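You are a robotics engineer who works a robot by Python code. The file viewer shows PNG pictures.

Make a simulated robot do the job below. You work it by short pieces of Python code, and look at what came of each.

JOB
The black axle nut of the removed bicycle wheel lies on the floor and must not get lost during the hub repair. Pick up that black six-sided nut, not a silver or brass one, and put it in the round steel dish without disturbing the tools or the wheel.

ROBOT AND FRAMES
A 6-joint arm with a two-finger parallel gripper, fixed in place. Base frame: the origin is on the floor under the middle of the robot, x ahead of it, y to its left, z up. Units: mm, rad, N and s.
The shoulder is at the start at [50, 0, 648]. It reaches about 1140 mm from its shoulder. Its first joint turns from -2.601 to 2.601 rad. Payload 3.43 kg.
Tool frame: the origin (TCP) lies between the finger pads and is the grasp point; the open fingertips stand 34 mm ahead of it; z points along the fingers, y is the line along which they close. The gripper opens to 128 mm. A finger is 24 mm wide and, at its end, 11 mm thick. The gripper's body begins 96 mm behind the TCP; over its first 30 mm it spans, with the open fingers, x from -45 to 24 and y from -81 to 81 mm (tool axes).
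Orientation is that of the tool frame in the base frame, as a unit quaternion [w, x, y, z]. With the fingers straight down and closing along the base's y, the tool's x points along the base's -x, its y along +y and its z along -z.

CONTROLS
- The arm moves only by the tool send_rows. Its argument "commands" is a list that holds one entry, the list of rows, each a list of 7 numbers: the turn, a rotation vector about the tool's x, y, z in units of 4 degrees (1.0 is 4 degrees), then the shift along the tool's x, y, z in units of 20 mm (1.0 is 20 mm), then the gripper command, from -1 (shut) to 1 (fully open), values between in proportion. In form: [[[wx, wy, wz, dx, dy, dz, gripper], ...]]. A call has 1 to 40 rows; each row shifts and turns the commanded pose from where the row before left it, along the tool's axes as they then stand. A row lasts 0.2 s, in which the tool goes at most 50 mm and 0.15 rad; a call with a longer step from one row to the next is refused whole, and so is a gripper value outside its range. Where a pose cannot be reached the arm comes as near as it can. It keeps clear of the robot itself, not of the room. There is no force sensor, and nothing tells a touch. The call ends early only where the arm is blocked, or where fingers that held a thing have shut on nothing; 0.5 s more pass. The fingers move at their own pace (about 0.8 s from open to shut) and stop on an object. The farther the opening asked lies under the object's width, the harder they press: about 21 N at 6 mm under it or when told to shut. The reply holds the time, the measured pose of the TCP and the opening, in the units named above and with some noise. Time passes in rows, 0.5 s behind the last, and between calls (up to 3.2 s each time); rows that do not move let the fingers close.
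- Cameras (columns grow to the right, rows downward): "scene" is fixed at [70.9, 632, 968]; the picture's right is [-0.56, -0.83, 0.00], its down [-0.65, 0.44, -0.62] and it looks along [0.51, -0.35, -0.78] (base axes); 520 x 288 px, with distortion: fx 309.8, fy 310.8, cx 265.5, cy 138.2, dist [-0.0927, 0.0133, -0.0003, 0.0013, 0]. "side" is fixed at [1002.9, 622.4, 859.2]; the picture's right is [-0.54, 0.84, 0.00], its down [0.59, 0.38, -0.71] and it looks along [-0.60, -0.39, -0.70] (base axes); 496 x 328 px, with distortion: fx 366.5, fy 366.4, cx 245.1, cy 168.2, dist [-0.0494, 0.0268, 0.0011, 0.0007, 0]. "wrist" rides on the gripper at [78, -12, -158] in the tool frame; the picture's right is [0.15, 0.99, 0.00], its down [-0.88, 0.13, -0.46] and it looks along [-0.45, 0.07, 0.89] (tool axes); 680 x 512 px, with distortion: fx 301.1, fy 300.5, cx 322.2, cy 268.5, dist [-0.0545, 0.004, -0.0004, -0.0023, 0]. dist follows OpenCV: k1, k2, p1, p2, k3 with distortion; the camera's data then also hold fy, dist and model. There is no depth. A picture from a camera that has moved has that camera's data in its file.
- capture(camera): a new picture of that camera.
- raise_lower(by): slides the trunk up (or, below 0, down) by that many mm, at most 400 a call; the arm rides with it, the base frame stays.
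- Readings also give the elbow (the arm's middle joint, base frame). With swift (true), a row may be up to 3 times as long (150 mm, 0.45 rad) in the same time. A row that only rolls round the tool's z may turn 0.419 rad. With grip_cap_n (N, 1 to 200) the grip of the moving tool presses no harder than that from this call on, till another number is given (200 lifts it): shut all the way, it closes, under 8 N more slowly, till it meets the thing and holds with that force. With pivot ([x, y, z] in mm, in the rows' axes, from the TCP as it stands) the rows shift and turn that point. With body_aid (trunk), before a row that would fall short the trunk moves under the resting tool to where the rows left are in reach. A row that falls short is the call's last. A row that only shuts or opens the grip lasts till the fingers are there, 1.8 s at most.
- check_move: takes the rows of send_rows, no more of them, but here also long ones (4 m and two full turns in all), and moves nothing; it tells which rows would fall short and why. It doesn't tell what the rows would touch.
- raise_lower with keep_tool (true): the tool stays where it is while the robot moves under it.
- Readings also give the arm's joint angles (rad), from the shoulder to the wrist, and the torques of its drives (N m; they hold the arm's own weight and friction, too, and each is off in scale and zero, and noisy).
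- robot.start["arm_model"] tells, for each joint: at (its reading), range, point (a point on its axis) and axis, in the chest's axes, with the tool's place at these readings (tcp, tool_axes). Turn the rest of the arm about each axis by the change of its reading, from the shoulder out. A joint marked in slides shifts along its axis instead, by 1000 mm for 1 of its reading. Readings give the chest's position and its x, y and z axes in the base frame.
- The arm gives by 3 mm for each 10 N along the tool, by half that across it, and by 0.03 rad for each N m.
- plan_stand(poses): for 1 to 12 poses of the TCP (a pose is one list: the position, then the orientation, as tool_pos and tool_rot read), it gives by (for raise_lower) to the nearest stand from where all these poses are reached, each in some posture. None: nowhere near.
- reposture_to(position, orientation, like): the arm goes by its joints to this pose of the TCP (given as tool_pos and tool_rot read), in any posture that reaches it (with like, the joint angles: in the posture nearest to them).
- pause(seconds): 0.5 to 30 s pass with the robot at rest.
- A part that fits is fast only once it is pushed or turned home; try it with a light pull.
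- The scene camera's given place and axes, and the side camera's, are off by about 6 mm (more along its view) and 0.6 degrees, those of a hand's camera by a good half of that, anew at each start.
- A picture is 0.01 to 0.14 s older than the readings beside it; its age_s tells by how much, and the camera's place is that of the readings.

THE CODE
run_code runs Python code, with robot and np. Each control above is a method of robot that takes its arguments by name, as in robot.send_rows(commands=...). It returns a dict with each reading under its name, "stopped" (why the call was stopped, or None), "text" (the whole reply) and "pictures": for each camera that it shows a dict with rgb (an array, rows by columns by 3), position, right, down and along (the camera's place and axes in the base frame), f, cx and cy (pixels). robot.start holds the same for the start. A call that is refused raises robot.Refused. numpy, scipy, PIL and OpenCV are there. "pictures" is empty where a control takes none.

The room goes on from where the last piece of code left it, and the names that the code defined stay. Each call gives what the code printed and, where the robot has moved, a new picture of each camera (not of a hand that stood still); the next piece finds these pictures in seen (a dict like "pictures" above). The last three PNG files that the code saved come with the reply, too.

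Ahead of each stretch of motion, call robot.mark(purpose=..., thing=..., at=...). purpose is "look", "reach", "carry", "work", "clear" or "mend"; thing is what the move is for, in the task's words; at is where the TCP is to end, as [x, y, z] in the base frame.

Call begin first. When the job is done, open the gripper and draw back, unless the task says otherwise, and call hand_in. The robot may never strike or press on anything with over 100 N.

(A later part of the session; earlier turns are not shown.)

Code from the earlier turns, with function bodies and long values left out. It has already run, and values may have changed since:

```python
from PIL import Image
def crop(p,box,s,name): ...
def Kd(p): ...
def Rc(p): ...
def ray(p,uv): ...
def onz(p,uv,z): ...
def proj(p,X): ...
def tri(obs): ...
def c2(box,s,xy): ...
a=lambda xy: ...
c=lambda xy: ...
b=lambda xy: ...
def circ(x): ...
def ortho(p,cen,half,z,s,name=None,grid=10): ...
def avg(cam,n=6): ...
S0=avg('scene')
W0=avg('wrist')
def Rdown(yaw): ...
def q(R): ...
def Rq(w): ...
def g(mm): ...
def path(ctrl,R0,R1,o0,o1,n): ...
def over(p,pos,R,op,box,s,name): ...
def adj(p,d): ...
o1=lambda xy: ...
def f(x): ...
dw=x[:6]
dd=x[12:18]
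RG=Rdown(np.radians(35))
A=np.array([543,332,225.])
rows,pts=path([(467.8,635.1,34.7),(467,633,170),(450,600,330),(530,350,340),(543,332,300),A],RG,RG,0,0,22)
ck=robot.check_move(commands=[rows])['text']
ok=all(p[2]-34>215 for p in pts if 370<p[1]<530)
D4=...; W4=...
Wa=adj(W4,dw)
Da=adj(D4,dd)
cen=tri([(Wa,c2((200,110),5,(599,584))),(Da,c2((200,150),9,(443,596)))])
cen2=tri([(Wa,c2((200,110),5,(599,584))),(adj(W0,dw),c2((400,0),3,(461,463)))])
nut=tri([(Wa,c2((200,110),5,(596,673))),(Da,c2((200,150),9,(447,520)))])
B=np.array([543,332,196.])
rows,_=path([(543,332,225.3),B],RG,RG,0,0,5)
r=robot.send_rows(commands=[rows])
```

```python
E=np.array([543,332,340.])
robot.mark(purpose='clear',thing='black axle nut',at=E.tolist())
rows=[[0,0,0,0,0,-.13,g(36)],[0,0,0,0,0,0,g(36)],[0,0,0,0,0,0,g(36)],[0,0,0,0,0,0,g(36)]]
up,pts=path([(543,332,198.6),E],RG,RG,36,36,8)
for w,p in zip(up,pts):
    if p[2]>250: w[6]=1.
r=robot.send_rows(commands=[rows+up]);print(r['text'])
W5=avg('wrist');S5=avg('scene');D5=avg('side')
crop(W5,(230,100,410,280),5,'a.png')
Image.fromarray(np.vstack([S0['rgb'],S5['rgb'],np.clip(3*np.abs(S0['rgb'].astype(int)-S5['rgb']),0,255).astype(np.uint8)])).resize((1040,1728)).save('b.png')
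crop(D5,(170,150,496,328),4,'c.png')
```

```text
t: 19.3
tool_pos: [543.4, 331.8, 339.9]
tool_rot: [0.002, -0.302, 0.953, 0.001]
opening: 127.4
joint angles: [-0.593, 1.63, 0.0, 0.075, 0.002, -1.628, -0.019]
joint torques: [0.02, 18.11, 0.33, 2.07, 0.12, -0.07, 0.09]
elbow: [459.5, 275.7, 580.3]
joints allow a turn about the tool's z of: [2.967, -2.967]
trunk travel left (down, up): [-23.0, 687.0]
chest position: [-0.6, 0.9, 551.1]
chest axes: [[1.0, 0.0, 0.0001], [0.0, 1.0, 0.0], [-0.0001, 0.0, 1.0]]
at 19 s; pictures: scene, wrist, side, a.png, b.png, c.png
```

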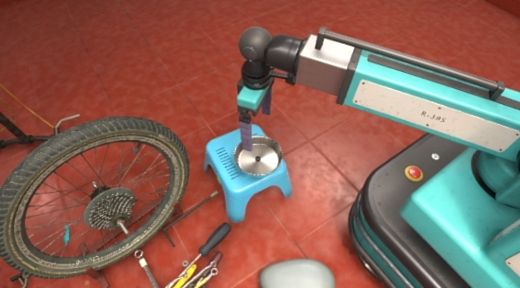

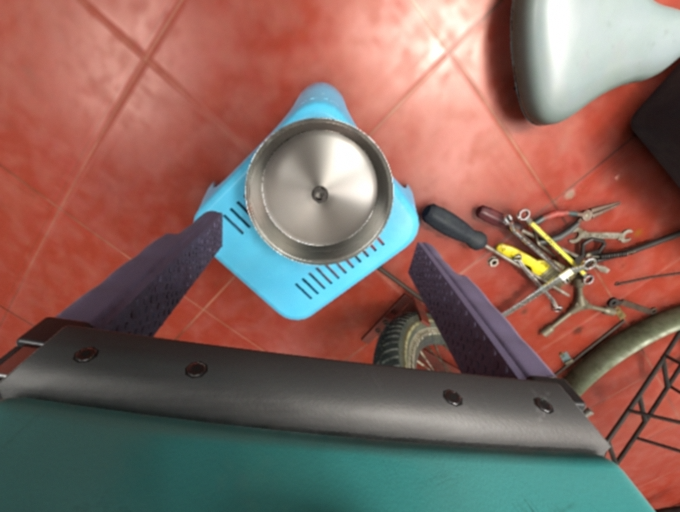

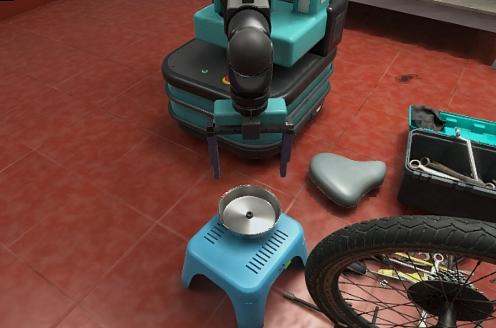

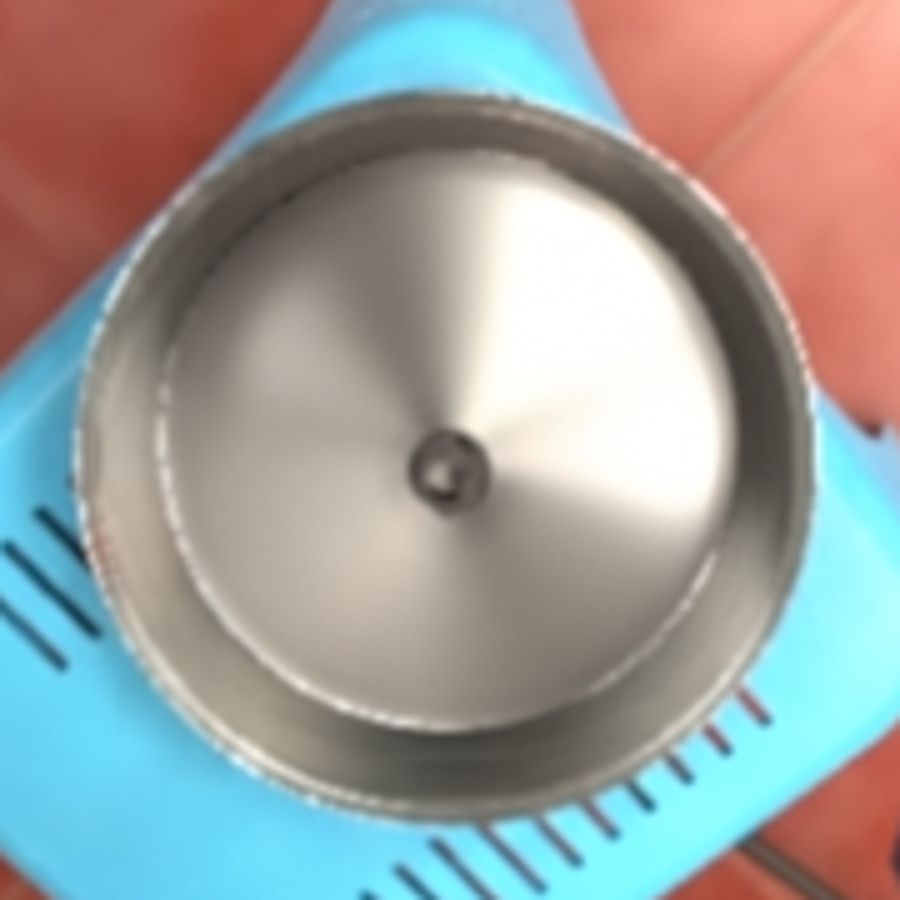

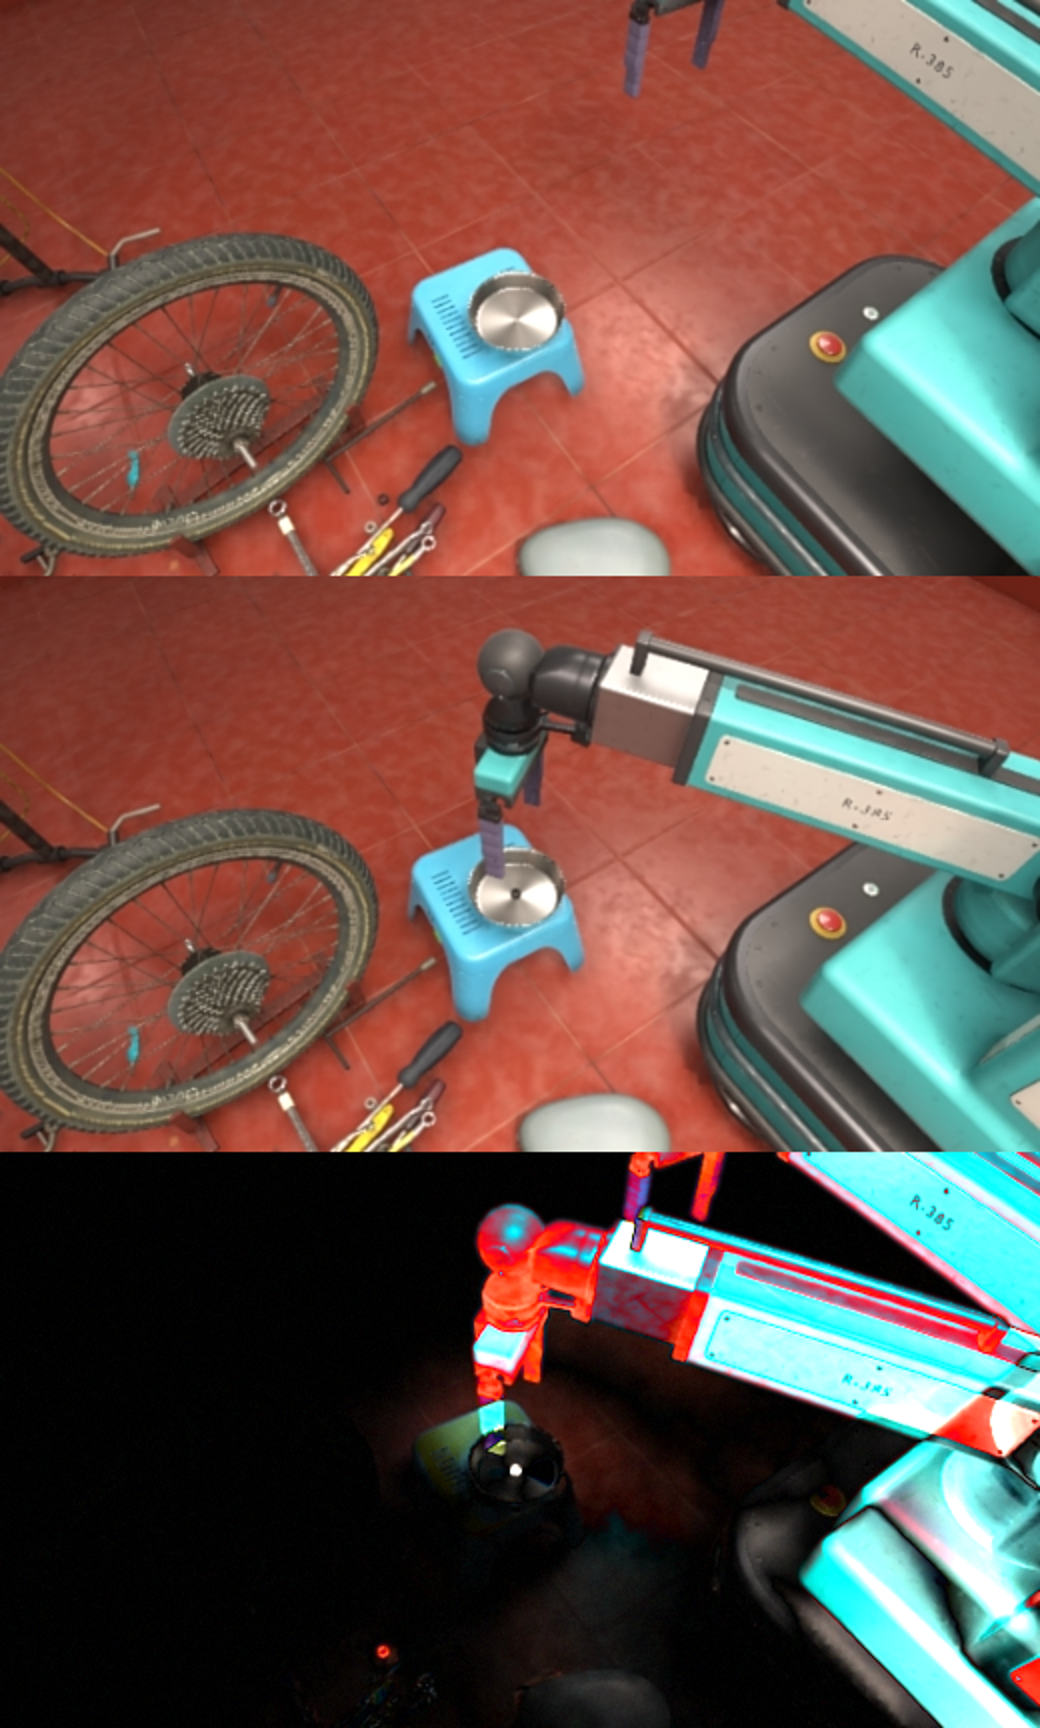

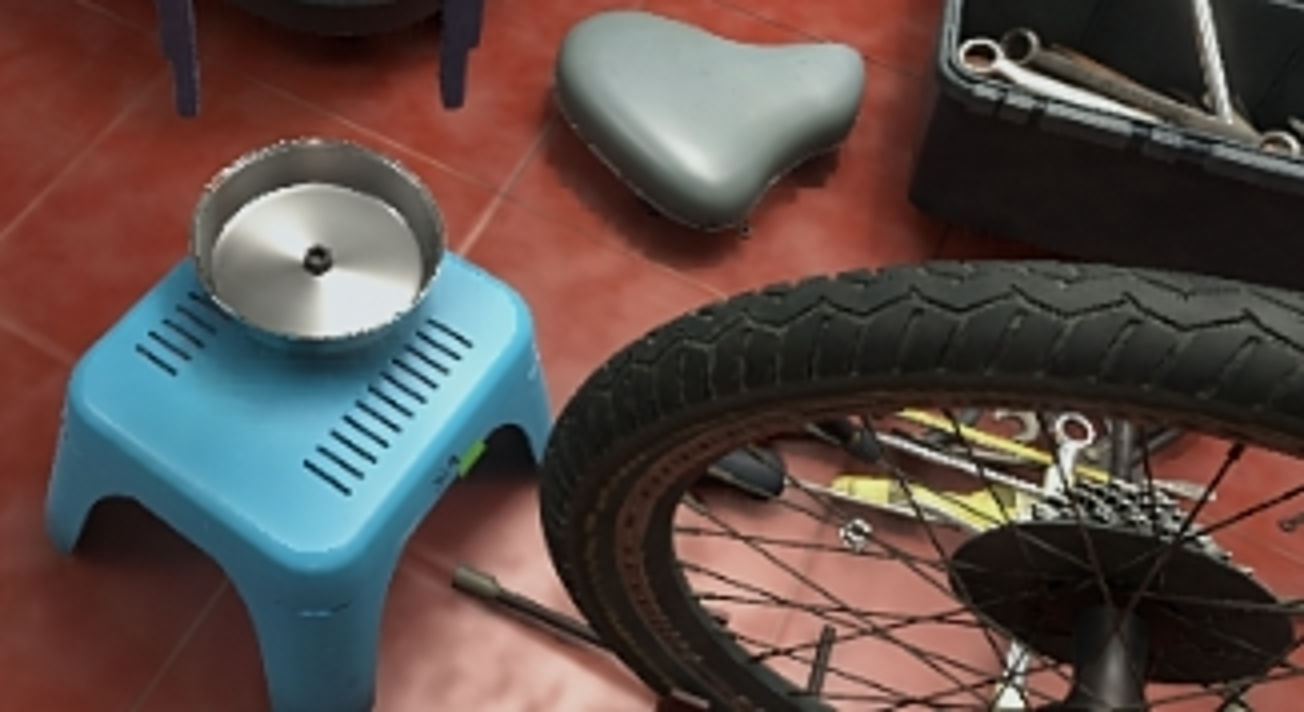

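Request:
hand_in()

```text
Handed in.
```

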